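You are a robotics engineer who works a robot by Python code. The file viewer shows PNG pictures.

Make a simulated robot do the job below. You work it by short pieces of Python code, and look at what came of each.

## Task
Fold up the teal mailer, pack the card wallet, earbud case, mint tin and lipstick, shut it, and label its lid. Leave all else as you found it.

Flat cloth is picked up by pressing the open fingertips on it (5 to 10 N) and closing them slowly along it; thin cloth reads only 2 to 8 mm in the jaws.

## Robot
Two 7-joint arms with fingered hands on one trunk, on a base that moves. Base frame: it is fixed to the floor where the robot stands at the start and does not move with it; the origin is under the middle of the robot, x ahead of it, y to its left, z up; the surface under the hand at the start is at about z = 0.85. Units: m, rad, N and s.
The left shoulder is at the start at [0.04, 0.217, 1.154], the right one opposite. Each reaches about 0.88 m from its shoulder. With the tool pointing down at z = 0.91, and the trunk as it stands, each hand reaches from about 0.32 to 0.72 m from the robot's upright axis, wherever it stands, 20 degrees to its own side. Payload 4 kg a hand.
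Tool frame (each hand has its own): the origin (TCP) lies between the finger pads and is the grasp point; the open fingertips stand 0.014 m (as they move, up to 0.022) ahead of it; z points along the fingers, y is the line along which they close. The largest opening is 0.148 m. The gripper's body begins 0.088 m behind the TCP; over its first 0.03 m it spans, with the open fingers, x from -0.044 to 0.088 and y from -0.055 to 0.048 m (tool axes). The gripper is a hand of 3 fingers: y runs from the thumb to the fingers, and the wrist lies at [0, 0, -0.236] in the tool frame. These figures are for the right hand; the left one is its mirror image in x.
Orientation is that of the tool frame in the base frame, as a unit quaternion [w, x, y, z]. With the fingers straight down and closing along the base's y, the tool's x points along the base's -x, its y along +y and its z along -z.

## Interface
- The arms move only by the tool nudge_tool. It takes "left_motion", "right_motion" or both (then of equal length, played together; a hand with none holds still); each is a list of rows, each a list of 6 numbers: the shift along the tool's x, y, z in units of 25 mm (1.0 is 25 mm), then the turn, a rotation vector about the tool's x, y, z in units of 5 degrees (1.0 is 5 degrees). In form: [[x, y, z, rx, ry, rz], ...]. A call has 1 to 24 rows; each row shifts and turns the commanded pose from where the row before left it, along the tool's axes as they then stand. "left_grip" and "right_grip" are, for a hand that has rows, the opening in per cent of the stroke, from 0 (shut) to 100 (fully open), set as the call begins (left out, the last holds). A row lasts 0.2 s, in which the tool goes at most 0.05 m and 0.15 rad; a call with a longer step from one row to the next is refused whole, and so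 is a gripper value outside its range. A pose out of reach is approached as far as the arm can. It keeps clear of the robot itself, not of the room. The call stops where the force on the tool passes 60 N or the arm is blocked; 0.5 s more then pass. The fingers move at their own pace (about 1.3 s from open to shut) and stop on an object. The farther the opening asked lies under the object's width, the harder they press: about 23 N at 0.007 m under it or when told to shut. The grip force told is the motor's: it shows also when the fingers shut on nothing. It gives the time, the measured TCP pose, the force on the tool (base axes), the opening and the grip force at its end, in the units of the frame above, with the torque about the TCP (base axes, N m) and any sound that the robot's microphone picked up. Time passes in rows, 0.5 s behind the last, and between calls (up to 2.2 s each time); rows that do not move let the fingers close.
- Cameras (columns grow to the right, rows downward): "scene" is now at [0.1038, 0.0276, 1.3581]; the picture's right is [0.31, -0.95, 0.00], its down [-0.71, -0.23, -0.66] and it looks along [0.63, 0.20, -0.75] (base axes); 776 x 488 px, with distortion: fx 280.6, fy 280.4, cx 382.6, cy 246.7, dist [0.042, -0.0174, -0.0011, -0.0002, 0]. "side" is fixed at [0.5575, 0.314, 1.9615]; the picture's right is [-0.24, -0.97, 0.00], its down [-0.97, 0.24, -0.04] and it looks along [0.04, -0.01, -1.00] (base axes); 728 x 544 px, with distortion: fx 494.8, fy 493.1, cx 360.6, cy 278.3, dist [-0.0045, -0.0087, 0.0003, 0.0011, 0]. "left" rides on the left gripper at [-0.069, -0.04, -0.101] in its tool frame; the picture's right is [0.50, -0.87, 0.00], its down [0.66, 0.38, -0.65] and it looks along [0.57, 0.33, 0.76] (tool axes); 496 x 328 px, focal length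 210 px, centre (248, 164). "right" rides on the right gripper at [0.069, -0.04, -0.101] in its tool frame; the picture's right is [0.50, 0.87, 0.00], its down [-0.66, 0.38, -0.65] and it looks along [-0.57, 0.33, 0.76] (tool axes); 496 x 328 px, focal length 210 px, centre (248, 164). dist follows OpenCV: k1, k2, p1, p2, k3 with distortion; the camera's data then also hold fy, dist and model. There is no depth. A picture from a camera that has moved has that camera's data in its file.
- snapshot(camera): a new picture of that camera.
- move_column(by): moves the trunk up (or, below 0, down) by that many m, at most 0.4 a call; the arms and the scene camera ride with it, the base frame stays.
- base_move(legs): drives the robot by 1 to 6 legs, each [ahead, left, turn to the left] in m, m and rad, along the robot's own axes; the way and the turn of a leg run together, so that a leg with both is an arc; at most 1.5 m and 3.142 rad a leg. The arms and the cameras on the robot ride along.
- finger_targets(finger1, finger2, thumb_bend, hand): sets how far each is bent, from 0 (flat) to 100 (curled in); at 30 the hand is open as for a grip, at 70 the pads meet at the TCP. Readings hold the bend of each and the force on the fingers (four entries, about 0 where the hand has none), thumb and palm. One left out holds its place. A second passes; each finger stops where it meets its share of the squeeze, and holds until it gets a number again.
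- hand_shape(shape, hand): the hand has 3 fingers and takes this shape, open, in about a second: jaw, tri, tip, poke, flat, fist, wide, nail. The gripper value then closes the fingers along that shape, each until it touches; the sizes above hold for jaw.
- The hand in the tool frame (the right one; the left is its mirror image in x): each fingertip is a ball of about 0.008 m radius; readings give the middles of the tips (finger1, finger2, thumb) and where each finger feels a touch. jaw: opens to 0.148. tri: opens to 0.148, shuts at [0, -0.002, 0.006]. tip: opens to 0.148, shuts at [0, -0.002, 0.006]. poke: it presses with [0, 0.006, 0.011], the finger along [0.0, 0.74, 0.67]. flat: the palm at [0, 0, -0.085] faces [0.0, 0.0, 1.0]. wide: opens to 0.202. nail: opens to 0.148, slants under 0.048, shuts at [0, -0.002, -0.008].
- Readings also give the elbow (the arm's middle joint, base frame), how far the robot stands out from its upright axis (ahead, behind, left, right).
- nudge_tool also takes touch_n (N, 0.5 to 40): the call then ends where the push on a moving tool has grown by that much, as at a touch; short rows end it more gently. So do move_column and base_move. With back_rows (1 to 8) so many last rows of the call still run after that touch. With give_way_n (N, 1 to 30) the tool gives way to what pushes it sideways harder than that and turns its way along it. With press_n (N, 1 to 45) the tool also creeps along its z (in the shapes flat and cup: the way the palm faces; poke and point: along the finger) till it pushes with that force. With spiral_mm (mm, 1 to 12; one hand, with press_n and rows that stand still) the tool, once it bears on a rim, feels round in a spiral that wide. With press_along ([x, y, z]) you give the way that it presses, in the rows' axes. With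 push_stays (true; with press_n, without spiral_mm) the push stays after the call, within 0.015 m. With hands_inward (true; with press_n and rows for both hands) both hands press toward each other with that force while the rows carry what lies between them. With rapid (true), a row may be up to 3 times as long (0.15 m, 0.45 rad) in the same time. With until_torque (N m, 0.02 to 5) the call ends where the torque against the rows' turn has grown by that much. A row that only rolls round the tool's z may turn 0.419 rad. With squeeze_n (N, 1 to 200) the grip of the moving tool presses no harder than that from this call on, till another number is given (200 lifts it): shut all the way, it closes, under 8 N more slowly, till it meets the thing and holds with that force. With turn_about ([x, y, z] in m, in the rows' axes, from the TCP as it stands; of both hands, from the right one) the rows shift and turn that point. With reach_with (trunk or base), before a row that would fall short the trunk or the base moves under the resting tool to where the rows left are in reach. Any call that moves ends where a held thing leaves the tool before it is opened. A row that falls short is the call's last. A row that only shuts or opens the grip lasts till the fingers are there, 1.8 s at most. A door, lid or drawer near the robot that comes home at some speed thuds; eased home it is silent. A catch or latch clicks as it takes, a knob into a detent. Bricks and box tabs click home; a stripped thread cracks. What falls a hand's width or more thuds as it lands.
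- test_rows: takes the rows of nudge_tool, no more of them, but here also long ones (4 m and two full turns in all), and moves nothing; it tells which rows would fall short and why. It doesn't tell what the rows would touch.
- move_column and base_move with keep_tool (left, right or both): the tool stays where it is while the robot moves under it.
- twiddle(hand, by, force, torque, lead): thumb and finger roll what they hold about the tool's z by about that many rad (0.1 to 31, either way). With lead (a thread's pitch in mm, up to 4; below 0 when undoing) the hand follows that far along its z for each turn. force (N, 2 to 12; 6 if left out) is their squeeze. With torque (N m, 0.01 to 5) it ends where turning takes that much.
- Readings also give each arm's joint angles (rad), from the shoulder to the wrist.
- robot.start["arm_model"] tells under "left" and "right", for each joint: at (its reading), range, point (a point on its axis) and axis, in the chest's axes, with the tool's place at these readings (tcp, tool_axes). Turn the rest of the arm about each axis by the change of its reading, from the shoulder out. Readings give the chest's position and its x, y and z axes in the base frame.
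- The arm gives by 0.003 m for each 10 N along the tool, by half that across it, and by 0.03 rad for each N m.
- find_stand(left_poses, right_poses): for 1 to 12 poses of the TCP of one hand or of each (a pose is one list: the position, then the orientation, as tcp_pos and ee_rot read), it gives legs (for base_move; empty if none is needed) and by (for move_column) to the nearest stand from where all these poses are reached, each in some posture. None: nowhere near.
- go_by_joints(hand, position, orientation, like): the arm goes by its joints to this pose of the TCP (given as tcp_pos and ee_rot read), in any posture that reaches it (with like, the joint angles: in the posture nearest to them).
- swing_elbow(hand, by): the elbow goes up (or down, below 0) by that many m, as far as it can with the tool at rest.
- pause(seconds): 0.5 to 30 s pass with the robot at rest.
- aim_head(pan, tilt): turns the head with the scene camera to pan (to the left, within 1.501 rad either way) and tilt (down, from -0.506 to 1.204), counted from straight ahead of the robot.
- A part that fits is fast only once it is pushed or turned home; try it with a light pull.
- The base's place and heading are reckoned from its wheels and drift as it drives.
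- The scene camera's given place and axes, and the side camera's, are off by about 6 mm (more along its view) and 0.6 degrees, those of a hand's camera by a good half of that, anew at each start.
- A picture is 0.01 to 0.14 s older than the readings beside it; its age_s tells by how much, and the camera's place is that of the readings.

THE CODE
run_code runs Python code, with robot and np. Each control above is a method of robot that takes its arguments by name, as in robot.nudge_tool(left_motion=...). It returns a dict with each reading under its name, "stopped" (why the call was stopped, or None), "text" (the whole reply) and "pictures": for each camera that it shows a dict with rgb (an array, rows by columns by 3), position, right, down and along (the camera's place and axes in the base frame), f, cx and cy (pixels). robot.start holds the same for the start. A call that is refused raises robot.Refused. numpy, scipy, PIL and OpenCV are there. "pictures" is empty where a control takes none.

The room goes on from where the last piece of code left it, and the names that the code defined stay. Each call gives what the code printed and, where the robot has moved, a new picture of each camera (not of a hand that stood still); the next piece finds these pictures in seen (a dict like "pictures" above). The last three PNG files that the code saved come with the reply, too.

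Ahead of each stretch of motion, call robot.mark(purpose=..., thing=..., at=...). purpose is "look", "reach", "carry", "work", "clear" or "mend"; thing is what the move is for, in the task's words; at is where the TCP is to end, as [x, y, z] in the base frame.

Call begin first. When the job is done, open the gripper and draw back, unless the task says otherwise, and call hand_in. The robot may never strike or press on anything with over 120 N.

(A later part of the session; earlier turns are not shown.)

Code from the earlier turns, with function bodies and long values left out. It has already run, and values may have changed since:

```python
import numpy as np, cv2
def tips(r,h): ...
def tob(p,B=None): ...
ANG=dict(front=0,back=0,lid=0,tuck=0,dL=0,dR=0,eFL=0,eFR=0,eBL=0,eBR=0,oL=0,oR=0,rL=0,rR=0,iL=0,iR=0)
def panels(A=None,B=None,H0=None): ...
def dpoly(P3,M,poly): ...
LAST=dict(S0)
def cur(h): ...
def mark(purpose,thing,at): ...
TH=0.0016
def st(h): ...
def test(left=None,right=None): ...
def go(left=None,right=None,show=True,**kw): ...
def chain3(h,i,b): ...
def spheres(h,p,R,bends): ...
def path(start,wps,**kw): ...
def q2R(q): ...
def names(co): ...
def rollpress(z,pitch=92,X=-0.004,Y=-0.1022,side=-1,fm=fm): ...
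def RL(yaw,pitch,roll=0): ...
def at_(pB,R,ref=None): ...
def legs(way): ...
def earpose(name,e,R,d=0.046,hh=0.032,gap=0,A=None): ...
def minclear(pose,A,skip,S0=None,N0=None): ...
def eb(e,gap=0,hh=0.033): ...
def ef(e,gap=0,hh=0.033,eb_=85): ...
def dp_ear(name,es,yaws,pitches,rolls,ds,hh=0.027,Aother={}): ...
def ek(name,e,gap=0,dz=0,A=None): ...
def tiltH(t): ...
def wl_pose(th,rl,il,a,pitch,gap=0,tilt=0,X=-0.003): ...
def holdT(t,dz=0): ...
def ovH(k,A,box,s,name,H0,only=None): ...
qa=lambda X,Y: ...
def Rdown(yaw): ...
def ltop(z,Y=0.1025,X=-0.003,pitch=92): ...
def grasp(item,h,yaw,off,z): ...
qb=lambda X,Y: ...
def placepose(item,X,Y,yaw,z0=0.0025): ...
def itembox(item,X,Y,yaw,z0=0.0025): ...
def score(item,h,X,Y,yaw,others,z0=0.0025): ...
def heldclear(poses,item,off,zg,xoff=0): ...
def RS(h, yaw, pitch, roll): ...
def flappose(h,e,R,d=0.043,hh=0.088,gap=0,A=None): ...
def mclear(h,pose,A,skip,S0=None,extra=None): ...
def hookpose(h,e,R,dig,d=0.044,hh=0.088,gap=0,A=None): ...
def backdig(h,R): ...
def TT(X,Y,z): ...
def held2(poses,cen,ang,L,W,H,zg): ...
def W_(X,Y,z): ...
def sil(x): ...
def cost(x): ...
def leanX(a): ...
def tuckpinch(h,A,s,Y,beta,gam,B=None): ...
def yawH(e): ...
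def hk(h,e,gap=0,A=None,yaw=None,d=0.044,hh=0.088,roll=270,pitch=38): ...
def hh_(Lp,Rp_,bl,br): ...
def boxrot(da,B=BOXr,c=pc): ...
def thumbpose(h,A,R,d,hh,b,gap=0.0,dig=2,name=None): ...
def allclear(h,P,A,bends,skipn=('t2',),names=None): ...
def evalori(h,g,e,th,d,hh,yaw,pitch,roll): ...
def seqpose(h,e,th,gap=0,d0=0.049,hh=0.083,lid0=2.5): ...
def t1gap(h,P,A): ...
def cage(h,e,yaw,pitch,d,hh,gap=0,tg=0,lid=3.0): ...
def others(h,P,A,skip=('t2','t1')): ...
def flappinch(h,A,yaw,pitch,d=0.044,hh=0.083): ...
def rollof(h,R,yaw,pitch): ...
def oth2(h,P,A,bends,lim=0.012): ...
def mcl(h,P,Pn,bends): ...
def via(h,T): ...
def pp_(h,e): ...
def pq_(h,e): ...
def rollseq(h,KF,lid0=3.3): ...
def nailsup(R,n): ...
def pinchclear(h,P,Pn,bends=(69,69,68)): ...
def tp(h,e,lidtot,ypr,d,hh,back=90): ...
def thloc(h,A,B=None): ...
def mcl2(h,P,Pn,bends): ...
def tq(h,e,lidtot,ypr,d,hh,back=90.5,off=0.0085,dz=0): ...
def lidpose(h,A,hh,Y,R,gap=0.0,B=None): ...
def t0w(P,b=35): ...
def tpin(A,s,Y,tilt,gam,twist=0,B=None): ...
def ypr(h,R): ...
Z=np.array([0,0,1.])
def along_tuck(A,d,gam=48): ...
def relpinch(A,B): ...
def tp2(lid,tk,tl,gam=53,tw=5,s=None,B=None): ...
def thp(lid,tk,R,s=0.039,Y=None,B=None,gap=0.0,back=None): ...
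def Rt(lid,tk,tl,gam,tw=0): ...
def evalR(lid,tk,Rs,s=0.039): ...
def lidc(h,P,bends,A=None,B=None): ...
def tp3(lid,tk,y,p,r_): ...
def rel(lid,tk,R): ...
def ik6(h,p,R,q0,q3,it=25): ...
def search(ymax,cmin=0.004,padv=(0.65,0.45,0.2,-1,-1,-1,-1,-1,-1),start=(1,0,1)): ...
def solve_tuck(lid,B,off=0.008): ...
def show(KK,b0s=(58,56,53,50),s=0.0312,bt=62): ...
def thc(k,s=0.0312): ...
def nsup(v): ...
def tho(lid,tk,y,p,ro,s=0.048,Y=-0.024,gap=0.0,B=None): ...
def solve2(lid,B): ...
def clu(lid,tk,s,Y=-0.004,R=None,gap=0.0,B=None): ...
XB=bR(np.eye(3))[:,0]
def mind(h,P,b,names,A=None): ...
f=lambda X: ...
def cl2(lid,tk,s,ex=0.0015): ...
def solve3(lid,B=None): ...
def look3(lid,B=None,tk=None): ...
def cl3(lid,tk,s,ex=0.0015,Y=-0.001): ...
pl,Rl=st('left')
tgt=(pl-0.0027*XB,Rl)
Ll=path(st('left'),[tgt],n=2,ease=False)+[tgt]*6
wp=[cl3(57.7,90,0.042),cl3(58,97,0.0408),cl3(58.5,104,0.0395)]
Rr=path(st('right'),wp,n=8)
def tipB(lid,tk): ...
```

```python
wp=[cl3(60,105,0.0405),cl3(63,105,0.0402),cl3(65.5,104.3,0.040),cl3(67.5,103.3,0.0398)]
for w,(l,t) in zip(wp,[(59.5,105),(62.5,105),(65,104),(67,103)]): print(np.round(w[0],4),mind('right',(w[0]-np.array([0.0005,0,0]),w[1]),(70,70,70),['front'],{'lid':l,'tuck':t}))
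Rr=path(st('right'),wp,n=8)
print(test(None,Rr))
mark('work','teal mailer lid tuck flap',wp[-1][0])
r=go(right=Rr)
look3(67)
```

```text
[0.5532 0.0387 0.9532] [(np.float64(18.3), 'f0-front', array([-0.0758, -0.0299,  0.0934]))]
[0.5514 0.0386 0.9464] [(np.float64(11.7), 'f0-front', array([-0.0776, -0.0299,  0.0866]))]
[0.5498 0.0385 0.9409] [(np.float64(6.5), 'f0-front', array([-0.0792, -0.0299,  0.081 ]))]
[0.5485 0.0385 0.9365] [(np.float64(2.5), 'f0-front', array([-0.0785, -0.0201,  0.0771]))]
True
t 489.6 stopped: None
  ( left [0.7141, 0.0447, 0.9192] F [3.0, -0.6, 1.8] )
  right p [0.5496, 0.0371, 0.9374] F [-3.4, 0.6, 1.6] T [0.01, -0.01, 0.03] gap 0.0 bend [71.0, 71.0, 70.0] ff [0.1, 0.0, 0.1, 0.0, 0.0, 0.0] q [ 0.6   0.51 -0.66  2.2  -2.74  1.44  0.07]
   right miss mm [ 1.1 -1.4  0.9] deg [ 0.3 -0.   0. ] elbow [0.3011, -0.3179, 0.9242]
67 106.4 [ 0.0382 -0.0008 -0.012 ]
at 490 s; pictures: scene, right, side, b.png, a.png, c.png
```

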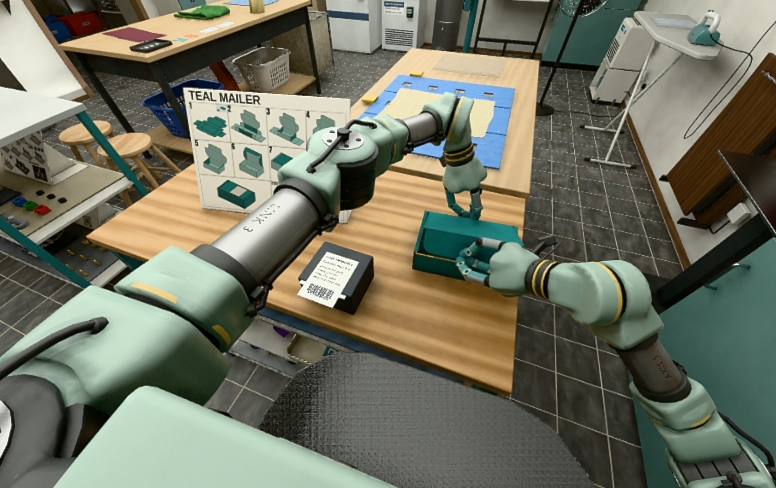

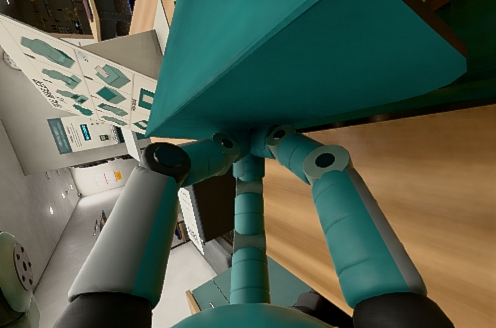

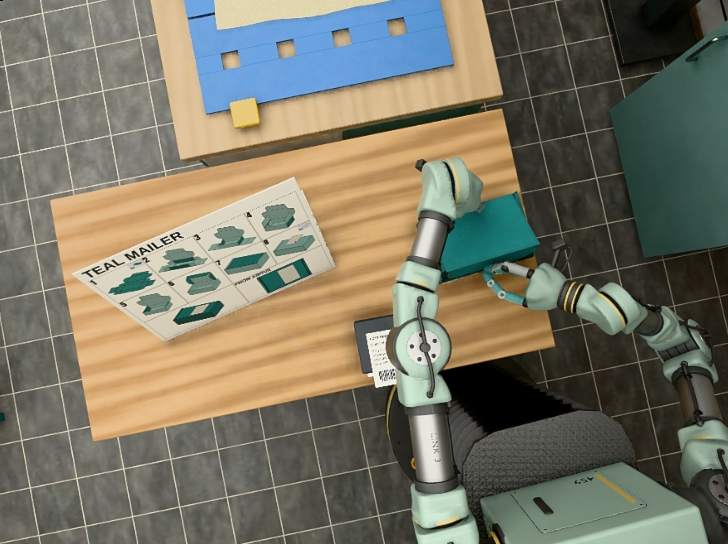

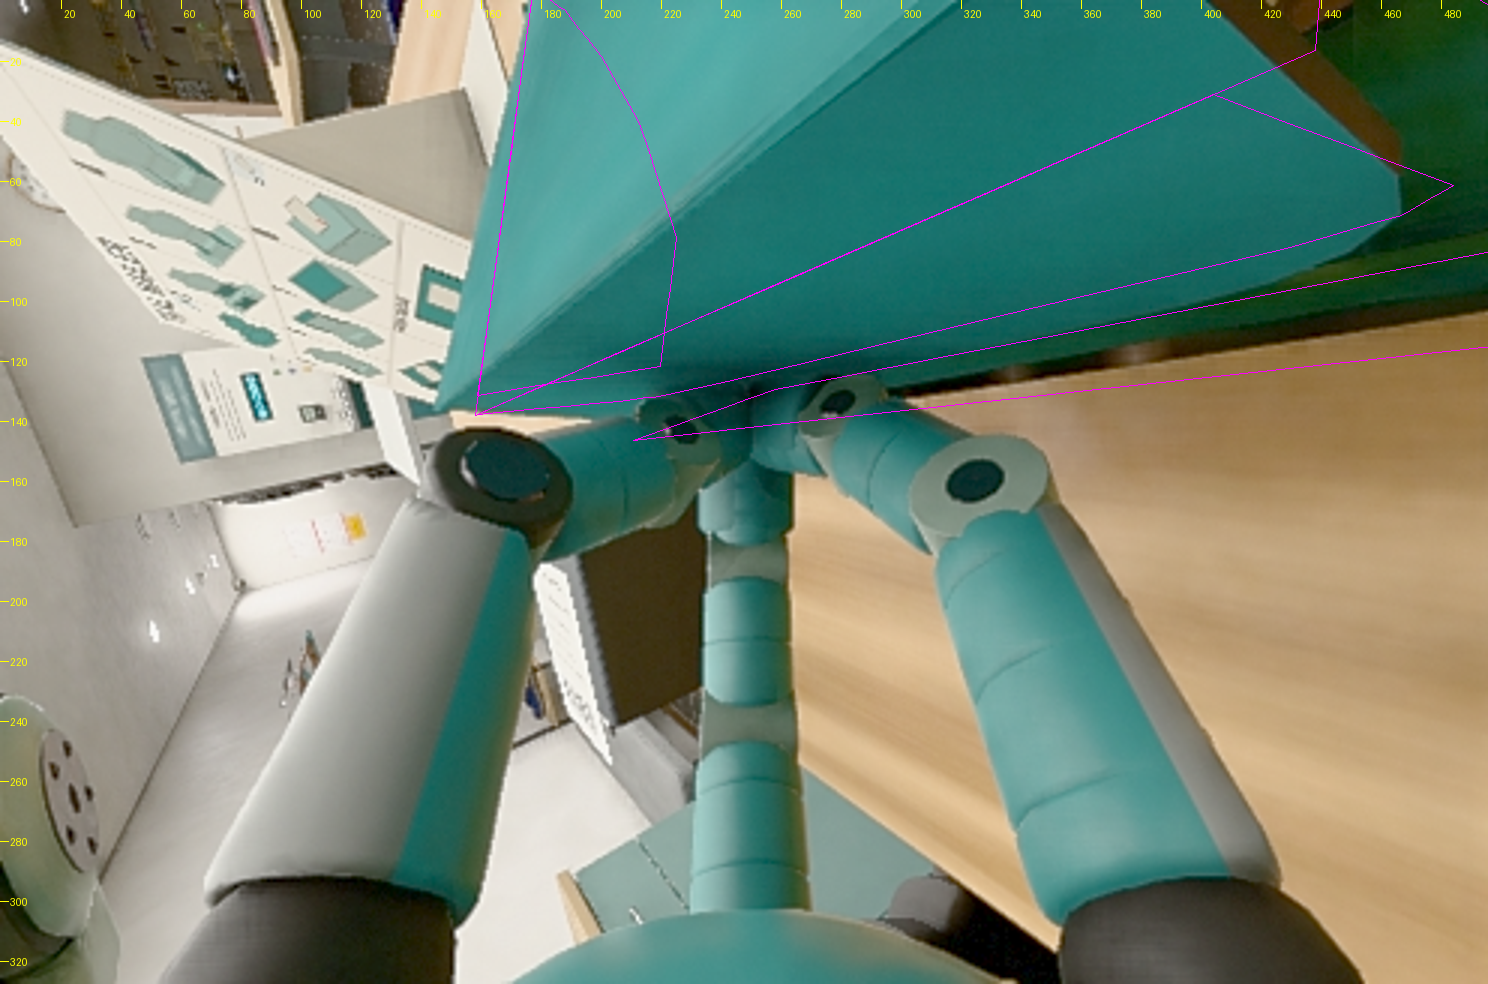

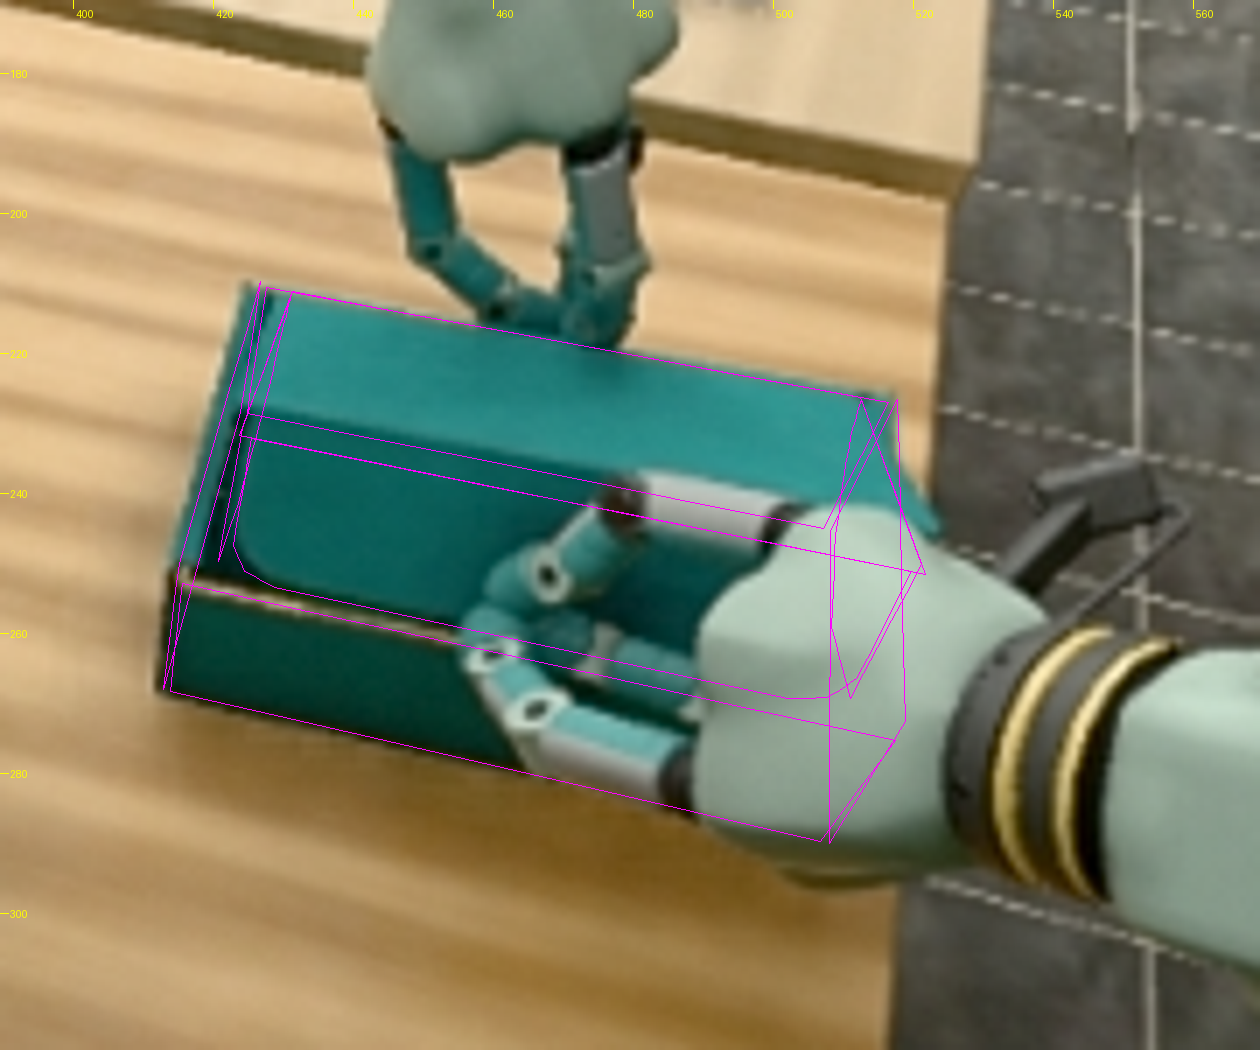

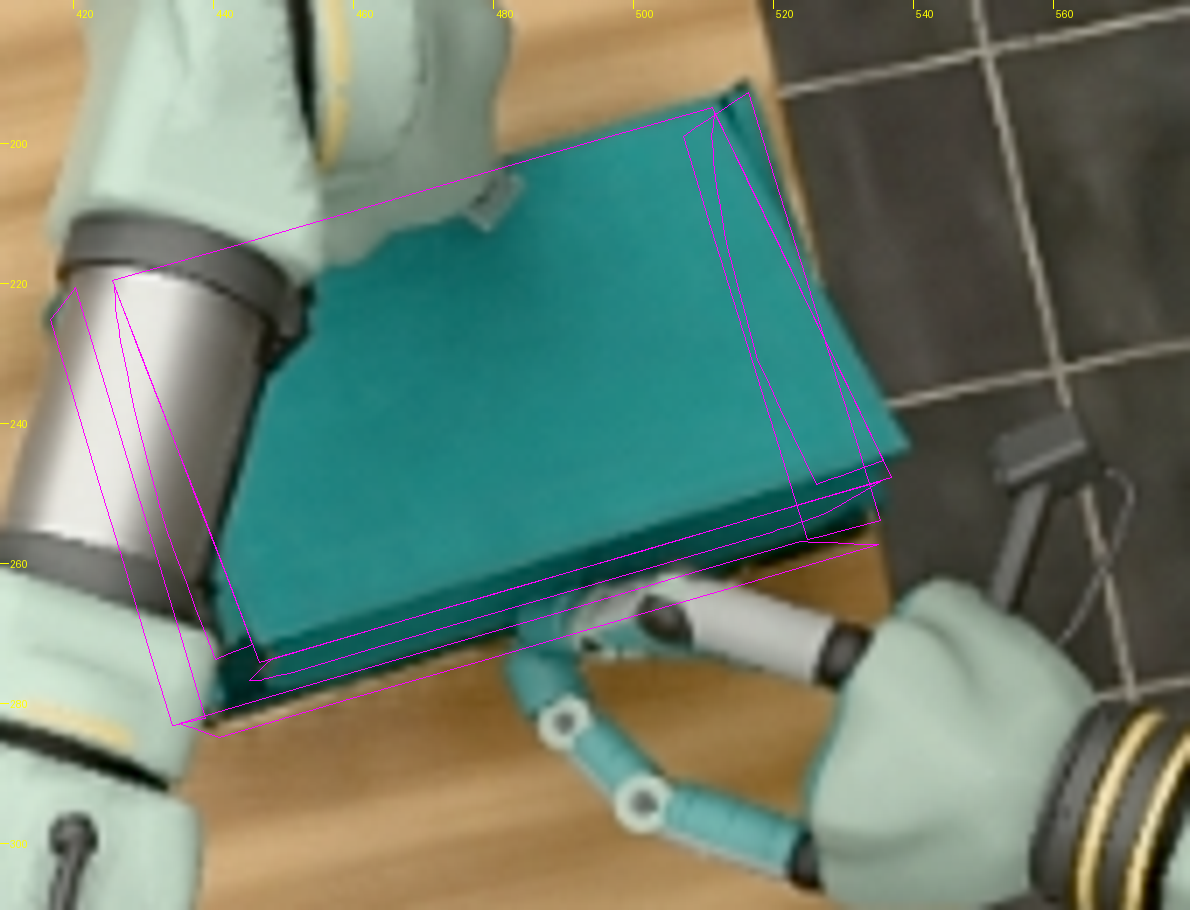

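```python
look3(63.2,tk=103.5); print(tipB(63.2,103.5)); print(tob(tips(LAST,'right')))
```

```text
63.2 106.1 [ 0.0476 -0.0008 -0.0114]
(array([-0.0656, -0.    ,  0.0674]), array([-0.0533, -0.    ,  0.1241]))
[[-0.0725 -0.0008  0.0791]
 [-0.0789  0.0063  0.0813]
 [-0.0707  0.0035  0.0874]]
at 490 s; pictures: b.png, a.png, c.png
```

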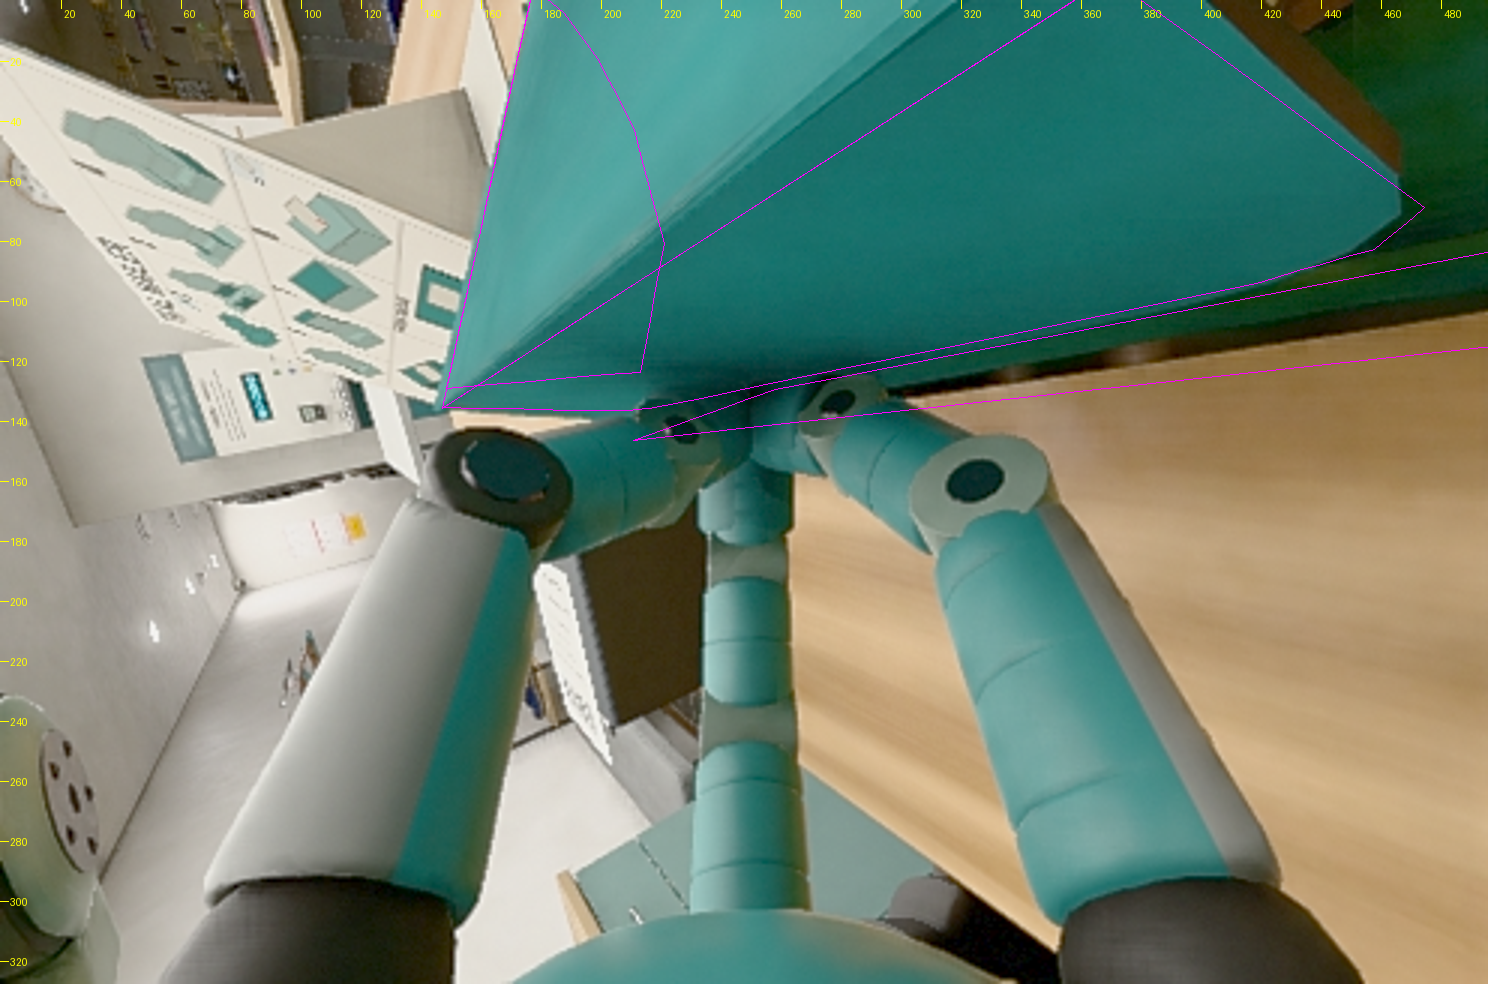

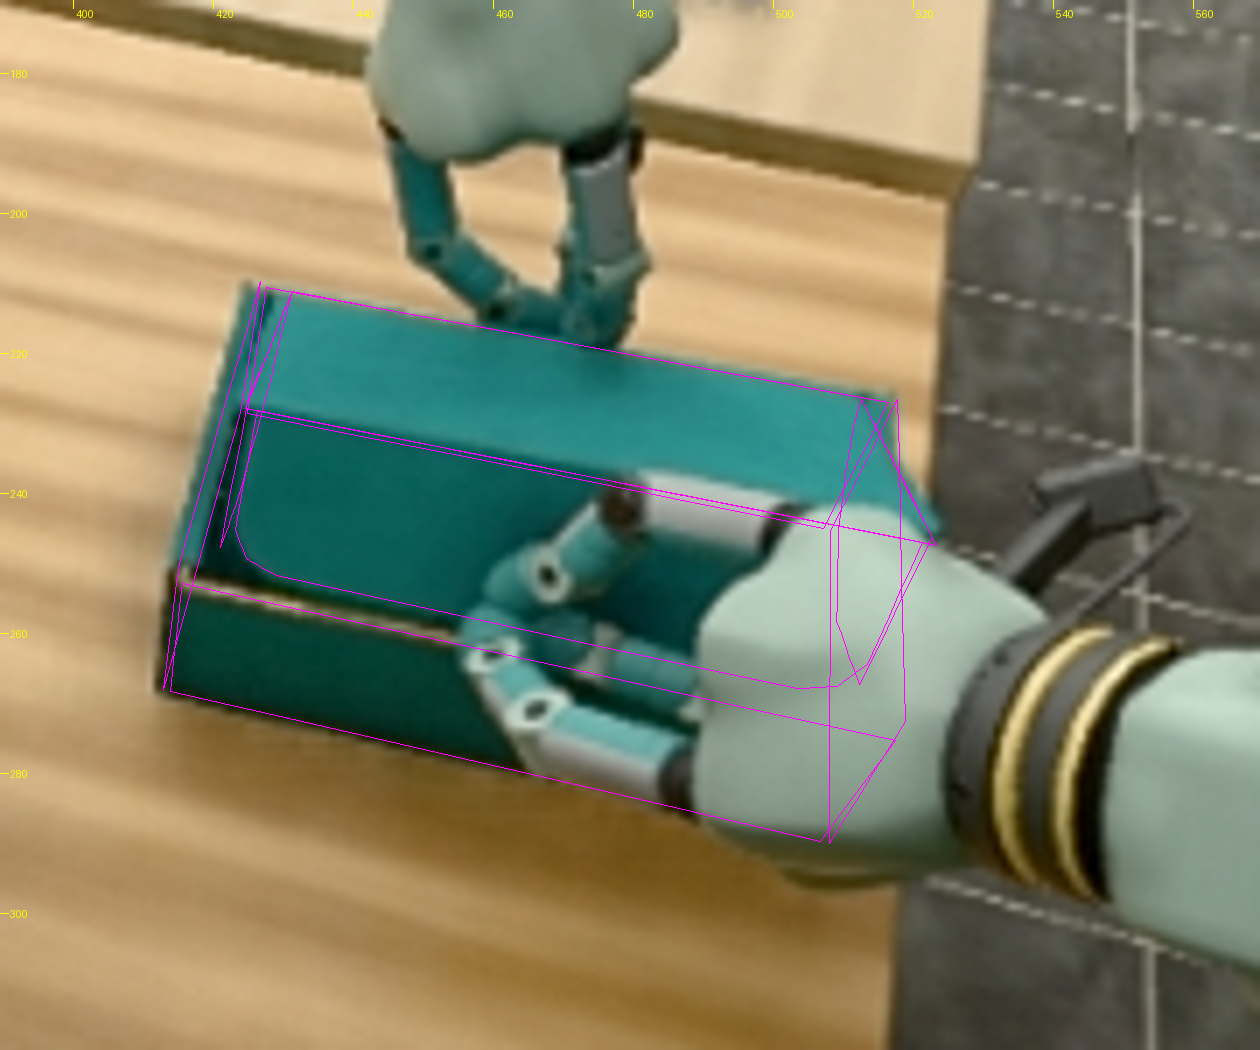

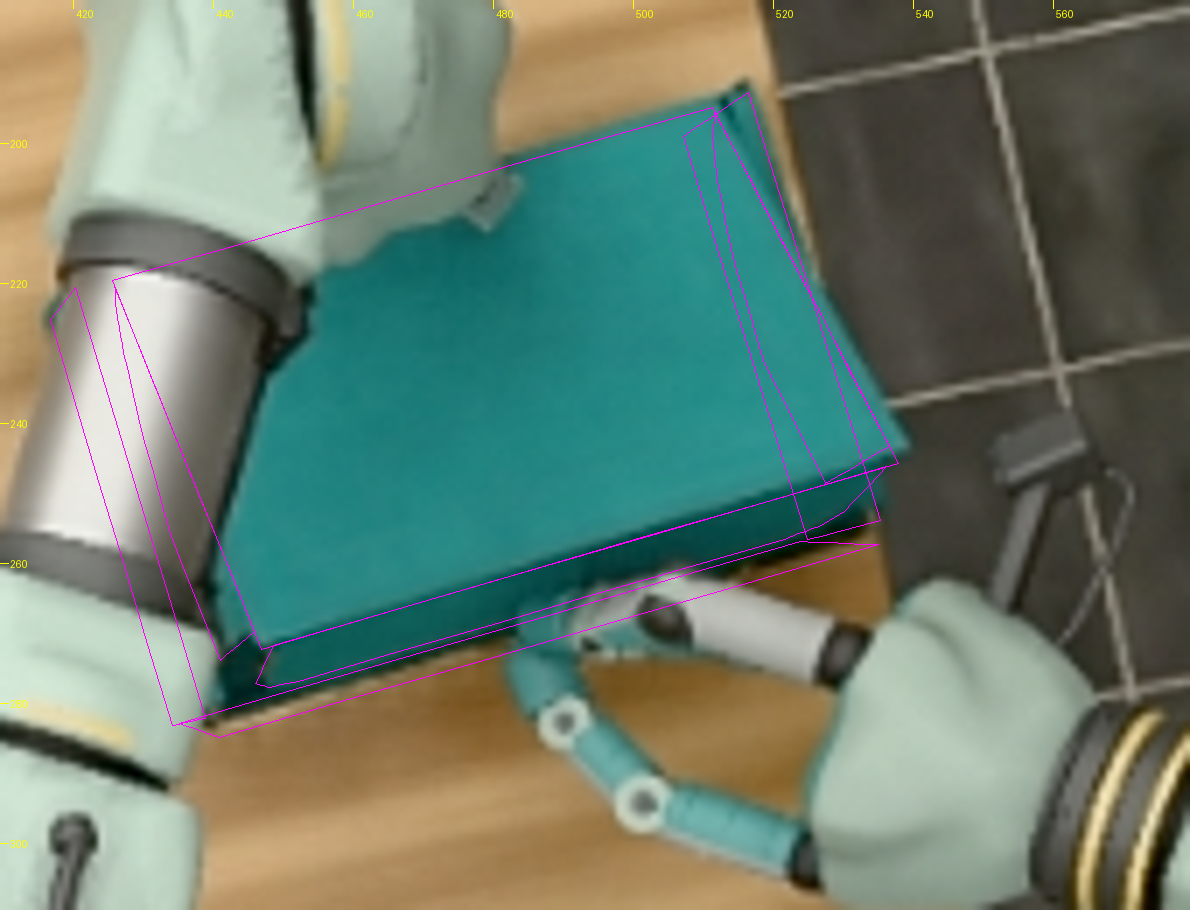

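```python
ANG['lid']=62.8; ANG['tuck']=103
Pl=cur('left'); print('cmd-act',1000*(st('left')[0]-Pl[0]))
print(tob(tips(LAST,'left')))
print(mind('left',Pl,(70,70,70),['back','lid']))
print(lidc('left',Pl,(70,70,70)))
S,N=spheres('left',*Pl,(70,70,70))
for s_,n_ in zip(S,N):
    q=tob(s_[:3])[0]
    if q[2]<0.12: print(n_,np.round(q,4),round(s_[3],4))
print(tob(panels()['lid'][0][:3,3]))
```

```text
cmd-act [-3.3258  1.2717 -0.4013]
[[ 0.0857  0.0037  0.0616]
 [ 0.0817 -0.0066  0.0631]
 [ 0.0915 -0.0046  0.0635]]
[(np.float64(1.5), 'f1-back', array([ 0.0758, -0.0071,  0.0729])), (np.float64(1.5), 'f1-lid', array([ 0.0758, -0.0071,  0.0729]))]
{'t0': (np.float64(-5.6), -19, 4), 't1': (np.float64(-4.1), -13, -6), 't2': (np.float64(1.2), -25, -5), 'f0': (np.float64(-2.5), -17, 13), 'f1': (np.float64(0.5), -4, -7), 'f2': (np.float64(9.3), -24, -4), 'cam': (np.float64(91.1), -45, 84), 'palm': (np.float64(62.9), 48, 50)}
f0 [0.0846 0.061  0.114 ] 0.0105
f0 [0.0844 0.0588 0.1068] 0.0105
f0 [0.0842 0.0567 0.0997] 0.0105
f0 [0.084  0.0546 0.0925] 0.0095
f0 [0.0842 0.0489 0.0876] 0.0095
f0 [0.0844 0.0431 0.0826] 0.0095
f0 [0.0846 0.0374 0.0776] 0.0095
f0 [0.0849 0.0316 0.0727] 0.0088
f0 [0.0854 0.0225 0.0686] 0.0088
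f0 [0.0859 0.0133 0.0646] 0.0088
t0 [0.0864 0.0042 0.0605] 0.0085
f1 [ 0.0536 -0.0065  0.1177] 0.0095
f1 [ 0.0564 -0.0072  0.1106] 0.0095
f1 [ 0.0591 -0.0078  0.1036] 0.0095
f1 [ 0.0619 -0.0085  0.0965] 0.0095
f1 [ 0.0646 -0.0092  0.0894] 0.0088
f1 [ 0.0702 -0.0081  0.0812] 0.0088
f1 [ 0.0758 -0.0071  0.0729] 0.0088
t1 [ 0.0814 -0.006   0.0647] 0.0085
f2 [ 0.1261 -0.0007  0.114 ] 0.0095
f2 [ 0.1205 -0.0007  0.1074] 0.0095
f2 [ 0.1149 -0.0007  0.1007] 0.0095
f2 [ 0.1094 -0.0006  0.0941] 0.0095
f2 [ 0.1038 -0.0006  0.0874] 0.0088
f2 [ 0.1007 -0.0022  0.0797] 0.0088
f2 [ 0.0975 -0.0038  0.072 ] 0.0088
t2 [ 0.0944 -0.0055  0.0642] 0.0085
[[0.0674 0.     0.0658]]
at 490 s; pictures: scene, side
```

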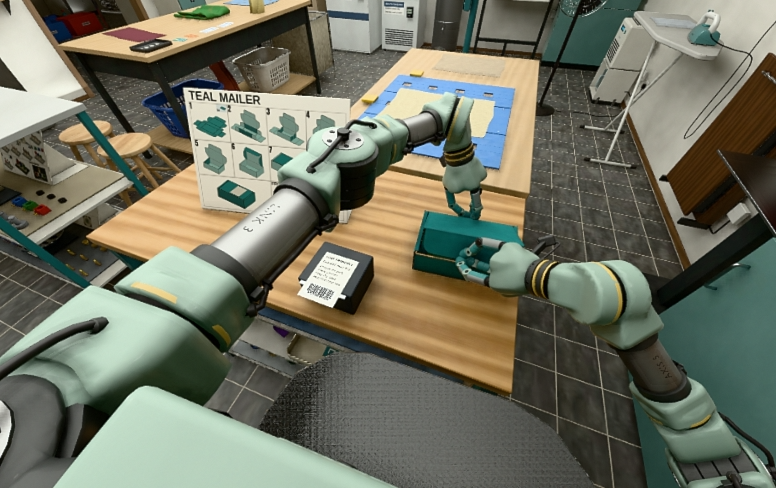

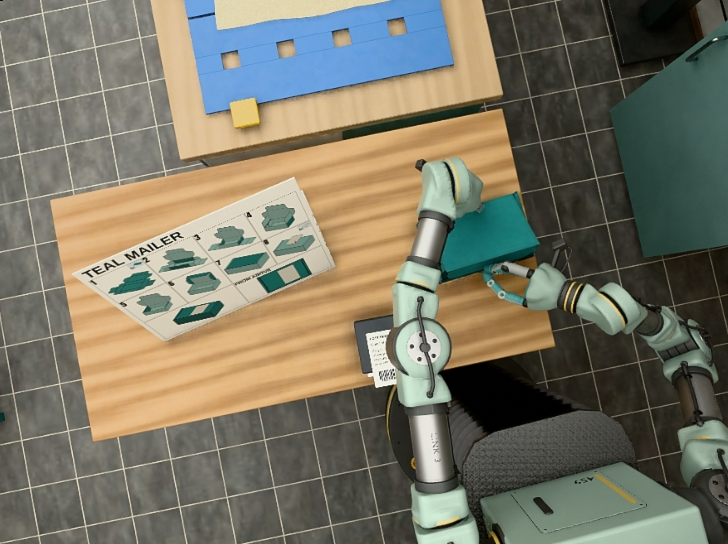

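```python
def dense(h,p,R):
    S=[]
    for i in range(3):
        Cn=chain3(h,i,70)
        for k in range(3):
            for t in np.linspace(0,1,16): S.append(np.r_[Cn[k]+t*(Cn[k+1]-Cn[k]),(.0105,.0095,.0088)[k]])
    S=np.array(S); S[:,:3]=p+S[:,:3]@R.T; return S
def gapH(p,R,lid):
    S=dense('left',p,R); Pn=panels({'lid':lid})
    return min((dpoly(S[:,:3],*Pn[n])-S[:,3]-TH/2).min() for n in('lid','back'))
p0,R0h=cur('left'); g0=gapH(p0,R0h,62.8); print('g0',g0)
from scipy.optimize import brentq
def hcont(dx,lid,g):
    # dx toward the robot, find height
    f=lambda dz: gapH(p0-dx*XB+dz*Z,R0h,lid)-g
    zs=np.arange(0.09,-0.02,-0.002); 
    for a,b in zip(zs[:-1],zs[1:]):
        if f(a)>0 and f(b)<=0: return p0-dx*XB+brentq(f,b,a)*Z
for dx in [0.001,0.003,0.005,0.007,0.01,0.014,0.02,0.03,0.045,0.06]:
    q=hcont(dx,62.8,g0-0.0005); print(dx,np.round(1000*(q-p0),1),{k:v for k,v in lidc('left',(q,R0h),(70,70,70)).items() if k in('t0','t1','f1')})
```

```text
g0 0.0014132304681842276
0.001 [-1.  -0.   0.6] {'t0': (np.float64(-5.5), -18, 4), 't1': (np.float64(-4.0), -12, -6), 'f1': (np.float64(0.7), -3, -7)}
0.003 [-3.  -0.1  3.6] {'t0': (np.float64(-3.7), -15, 4), 't1': (np.float64(-2.2), -9, -6), 'f1': (np.float64(2.4), 0, -7)}
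0.005 [-5.  -0.2  6.5] {'t0': (np.float64(-2.0), -12, 4), 't1': (np.float64(-0.5), -6, -6), 'f1': (np.float64(4.2), 3, -7)}
0.007 [-7.  -0.3  8.9] {'t0': (np.float64(-0.7), -9, 4), 't1': (np.float64(0.8), -3, -6), 'f1': (np.float64(5.5), 6, -7)}
0.01 [-10.   -0.5  10.8] {'t0': (np.float64(-0.3), -6, 4), 't1': (np.float64(1.2), 1, -6), 'f1': (np.float64(5.8), 9, -7)}
0.014 [-14.   -0.6  14.5] {'t0': (np.float64(1.2), 0, 4), 't1': (np.float64(2.7), 6, -6), 'f1': (np.float64(7.4), 15, -7)}
0.02 [-20.   -0.9  17.5] {'t0': (np.float64(1.2), 6, 4), 't1': (np.float64(2.7), 13, -6), 'f1': (np.float64(7.4), 21, -7)}
0.03 [-30.   -1.4  22.4] {'t0': (np.float64(1.2), 17, 4), 't1': (np.float64(2.7), 24, -6), 'f1': (np.float64(7.4), 32, -7)}
0.045 [-45.   -2.   29.8] {'t0': (np.float64(1.2), 34, 4), 't1': (np.float64(2.7), 40, -6), 'f1': (np.float64(7.4), 49, -7)}
0.06 [-59.9  -2.7  37.1] {'t0': (np.float64(1.2), 51, 4), 't1': (np.float64(2.7), 57, -6), 'f1': (np.float64(7.4), 66, -7)}
at 490 s; pictures: none, as the robot has not moved
```

```python
off=st('left')[0]-p0; Rl=st('left')[1]
wl=[(p0+off-dx*XB+dz*Z,Rl) for dx,dz in [(0.003,0.0034),(0.007,0.0085),(0.011,0.0117),(0.015,0.0146),(0.022,0.0183),(0.032,0.0232)]]
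Ll=path(st('left'),wl,n=9)
print(test(Ll))
mark('reach','teal mailer lid',wl[-1][0])
r=go(left=Ll)
print(gapH(*cur('left'),62.8), lidc('left',cur('left'),(70,70,70)))
look3(63,tk=103.5)
```

```text
True
t 492.0 stopped: None
  left p [0.6808, 0.0434, 0.9427] F [2.6, 0.1, 2.7] T [-0.01, -0.03, -0.04] gap 0.0001 bend [71.0, 70.0, 70.0] ff [0.1, 0.0, 0.1, 0.0, 0.0, 0.1] q [ 1.58  0.15 -1.68  0.94 -1.63  1.46 -0.11]
  ( right [0.5471, 0.037, 0.9371] F [-2.7, 0.2, 0.4] )
   left miss mm [ 2.  -1.1  0.7] deg [ 0.1 -0.1  0.2] elbow [0.4554, 0.3055, 1.1828]
0.0004515121664050596 {'t0': (np.float64(0.8), 21, 4), 't1': (np.float64(2.3), 27, -6), 't2': (np.float64(7.6), 15, -5), 'f0': (np.float64(3.9), 23, 14), 'f1': (np.float64(6.9), 36, -7), 'f2': (np.float64(15.6), 16, -4), 'cam': (np.float64(97.5), -5, 84), 'palm': (np.float64(69.2), 88, 51)}
63 102.8 [ 0.0495 -0.0008 -0.0109]
Traceback (most recent call last):
  File "code369", line 8, in <module>
    look3(63,tk=103.5)
    ~~~~~^^^^^^^^^^^^^
  File "code358", line 13, in look3
    ov('right',A3,(0,0,496,328),3,'b.png',B=B,g=0.6,only=['lid','tuck','dL','dR','front','oR'])
    ~~^^^^^^^^^^^^^^^^^^^^^^^^^^^^^^^^^^^^^^^^^^^^^^^^^^^^^^^^^^^^^^^^^^^^^^^^^^^^^^^^^^^^^^^^^
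  File "code26", line 11, in ov
    L=dense([np.r_[p,p[:1]]])[0]
      ~~~~~^^^^^^^^^^^^^^^^^^
TypeError: dense() missing 2 required positional arguments: 'p' and 'R'
at 492 s; pictures: scene, left, side
```

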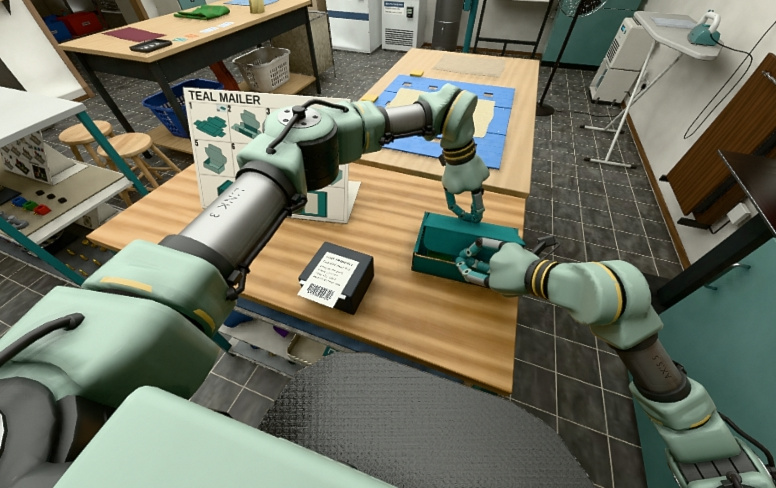

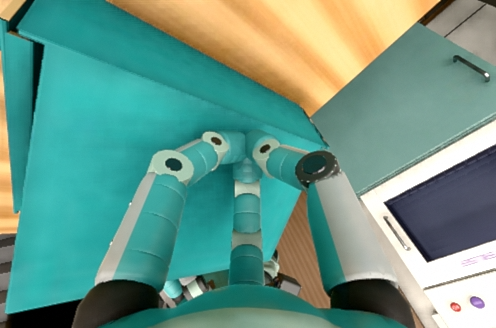

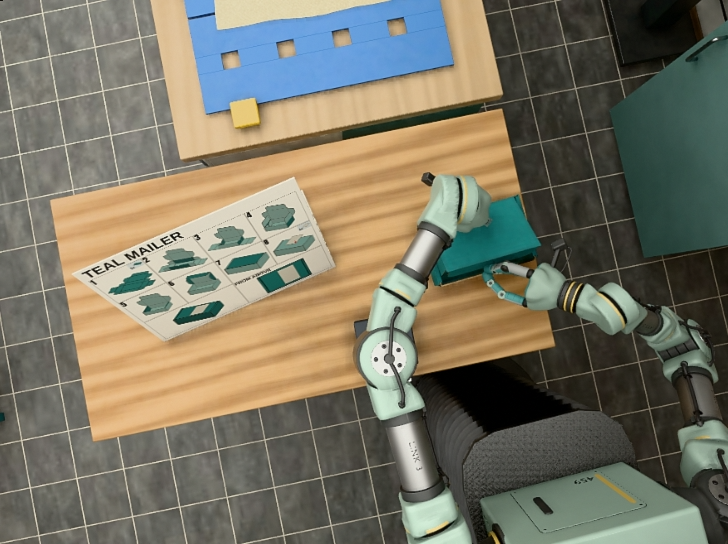

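```python
hdense=dense
def dense(Ls,n=30):
    out=[]
    for L in Ls:
        L=np.array(L,float); out.append(np.concatenate([np.linspace(a,b,n) for a,b in zip(L[:-1],L[1:])]))
    return out
def gapH(p,R,lid,B=None):
    S=hdense('left',p,R); Pn=panels({'lid':lid},B)
    return min((dpoly(S[:,:3],*Pn[n])-S[:,3]-TH/2).min() for n in('lid','back'))
look3(62,tk=103.5)
```

```text
62 103.2 [ 0.0519 -0.0008 -0.0109]
at 492 s; pictures: b.png, a.png, c.png
```

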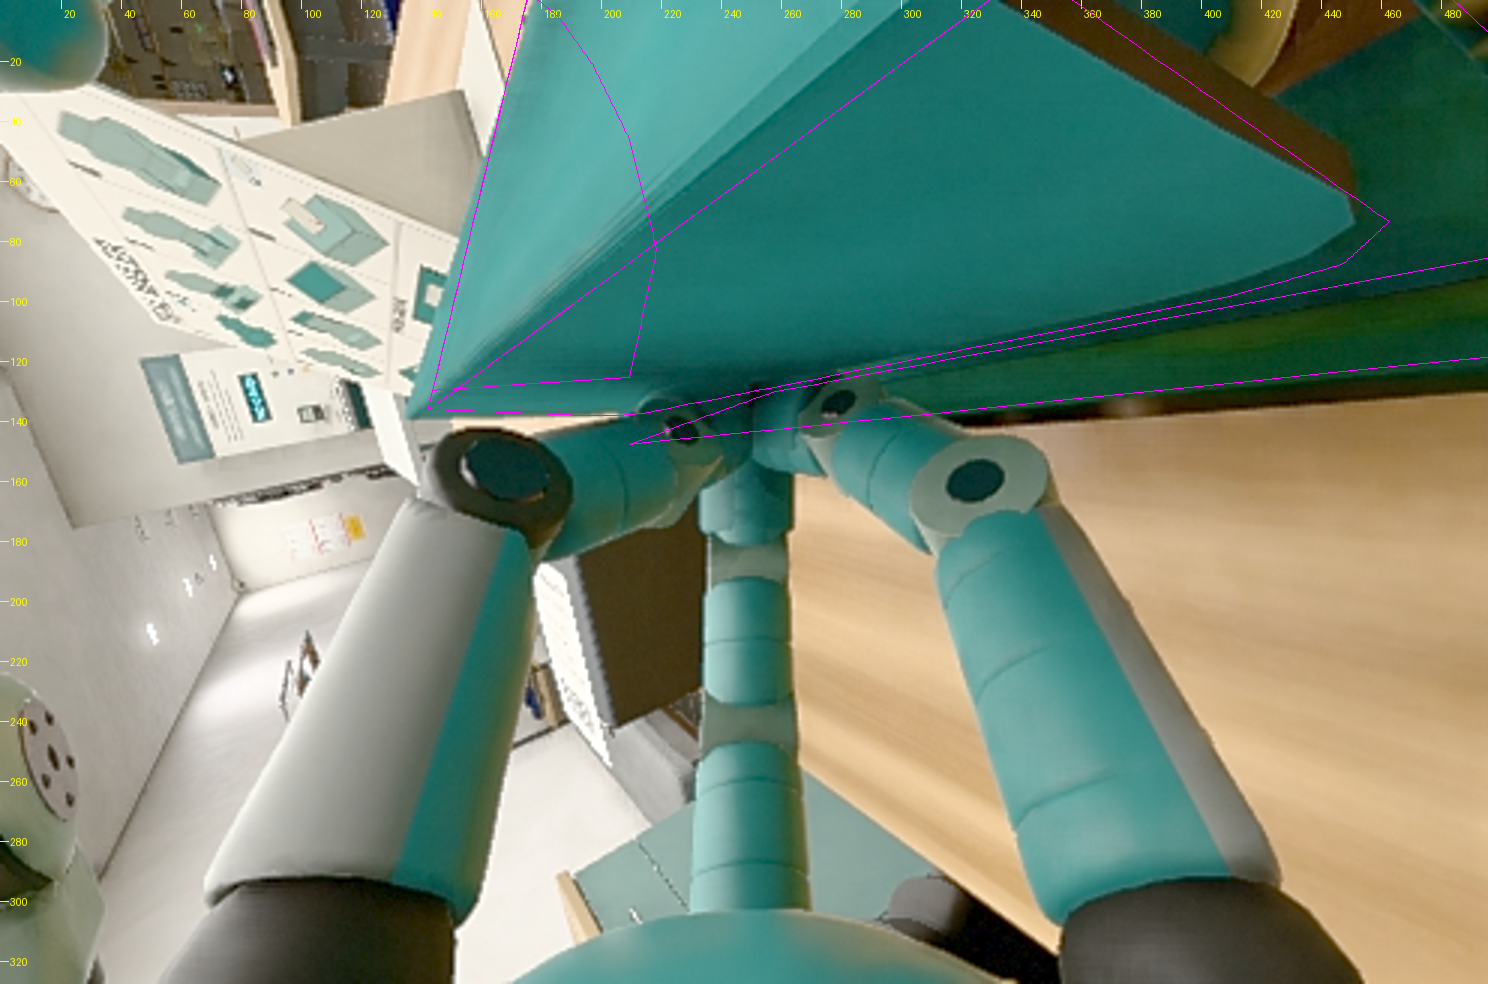

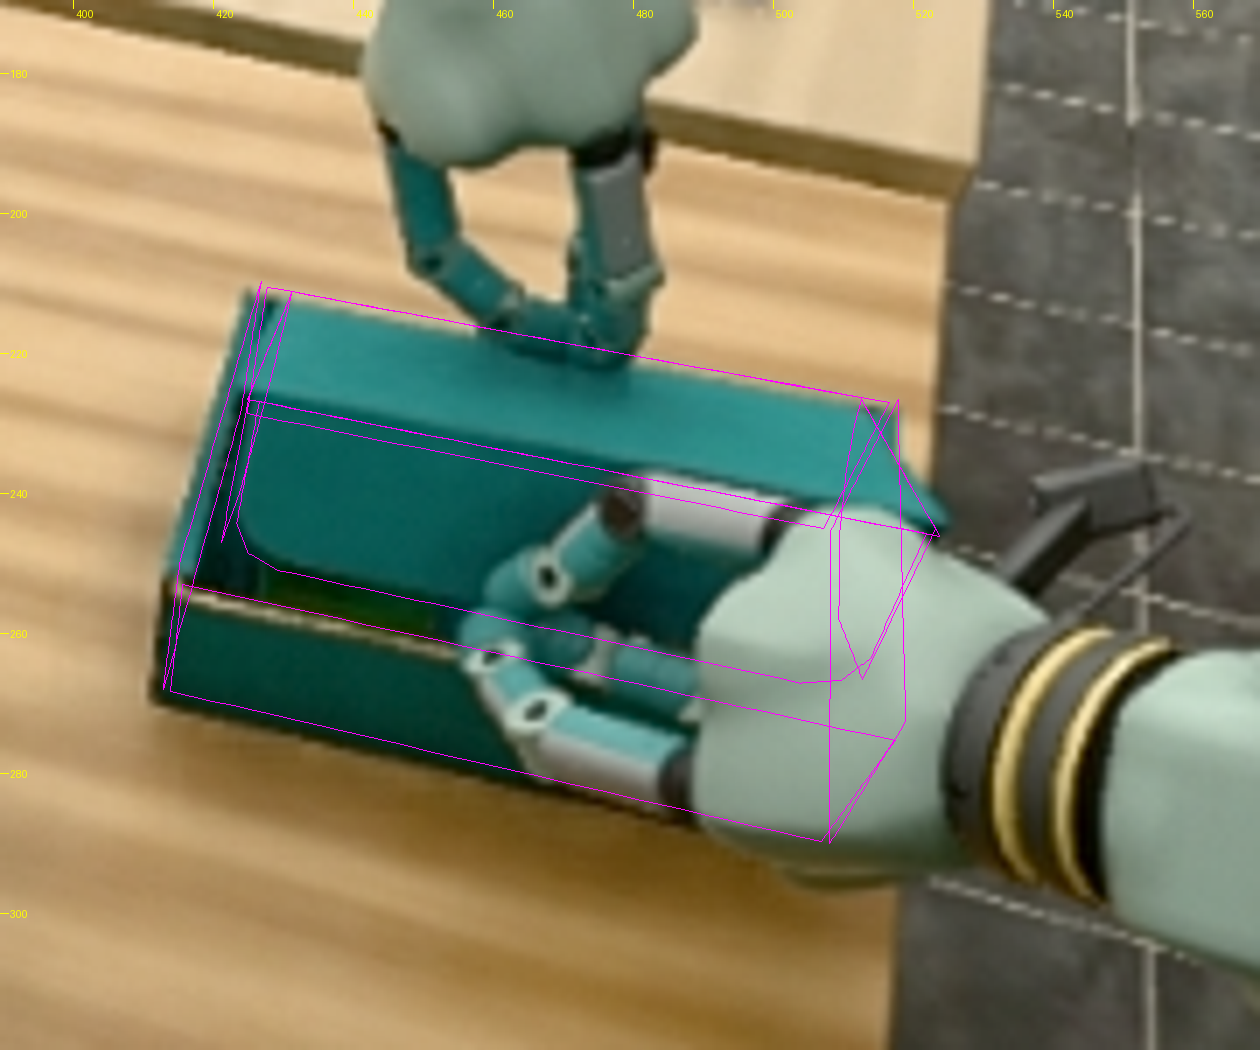

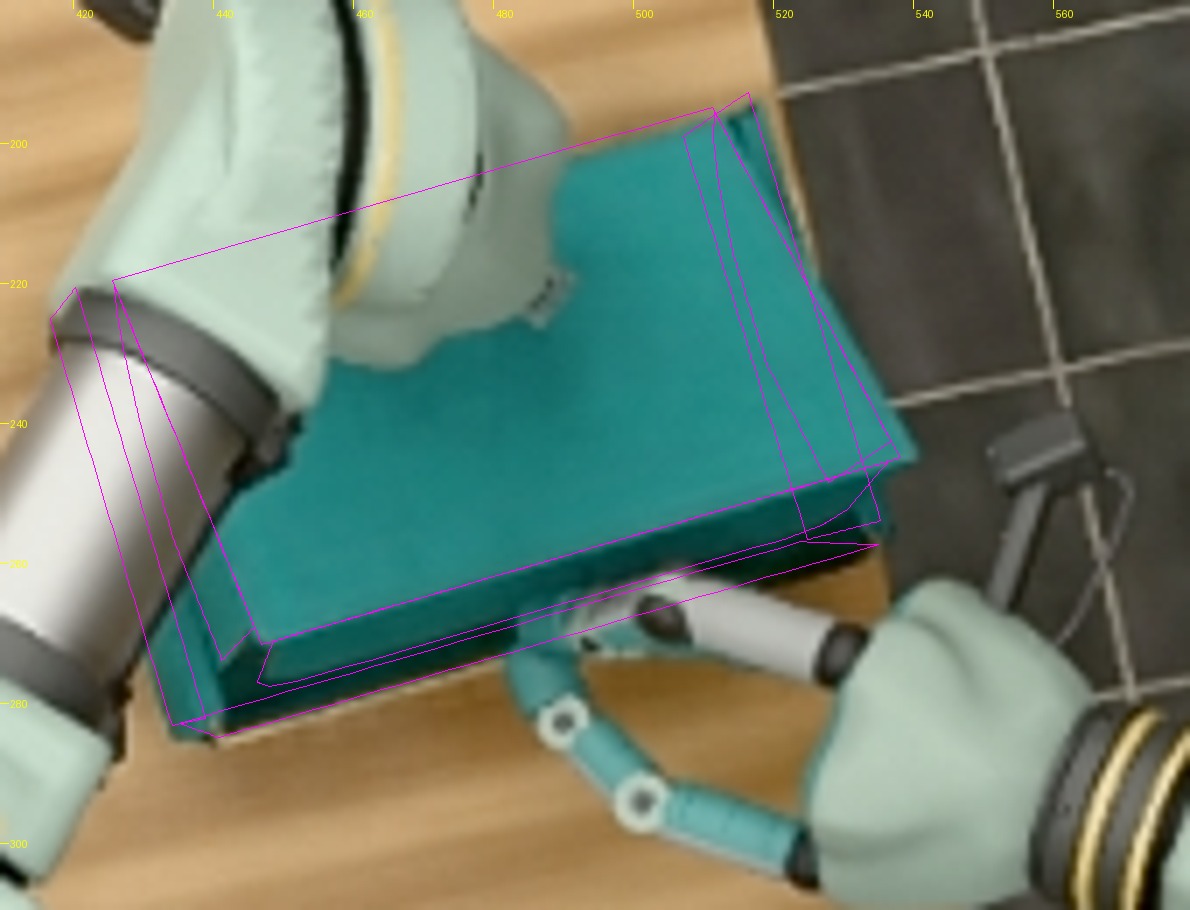

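```python
Bn=[0.6270-0.0063,0.0410-0.0005,2.3]
look3(60.5,B=Bn,tk=108.5)
print(gapH(*cur('left'),60.5,Bn), lidc('left',cur('left'),(70,70,70),{'lid':60.5},Bn))
```

```text
60.5 111.2 [ 0.0528 -0.001  -0.0117]
0.0026093439697582065 {'t0': (np.float64(2.9), 16, 5), 't1': (np.float64(4.2), 22, -5), 't2': (np.float64(10.0), 10, -5), 'f0': (np.float64(5.9), 18, 14), 'f1': (np.float64(8.5), 31, -6), 'f2': (np.float64(18.0), 11, -3), 'cam': (np.float64(100.4), -5, 85), 'palm': (np.float64(68.5), 86, 51)}
at 492 s; pictures: b.png, a.png, c.png
```

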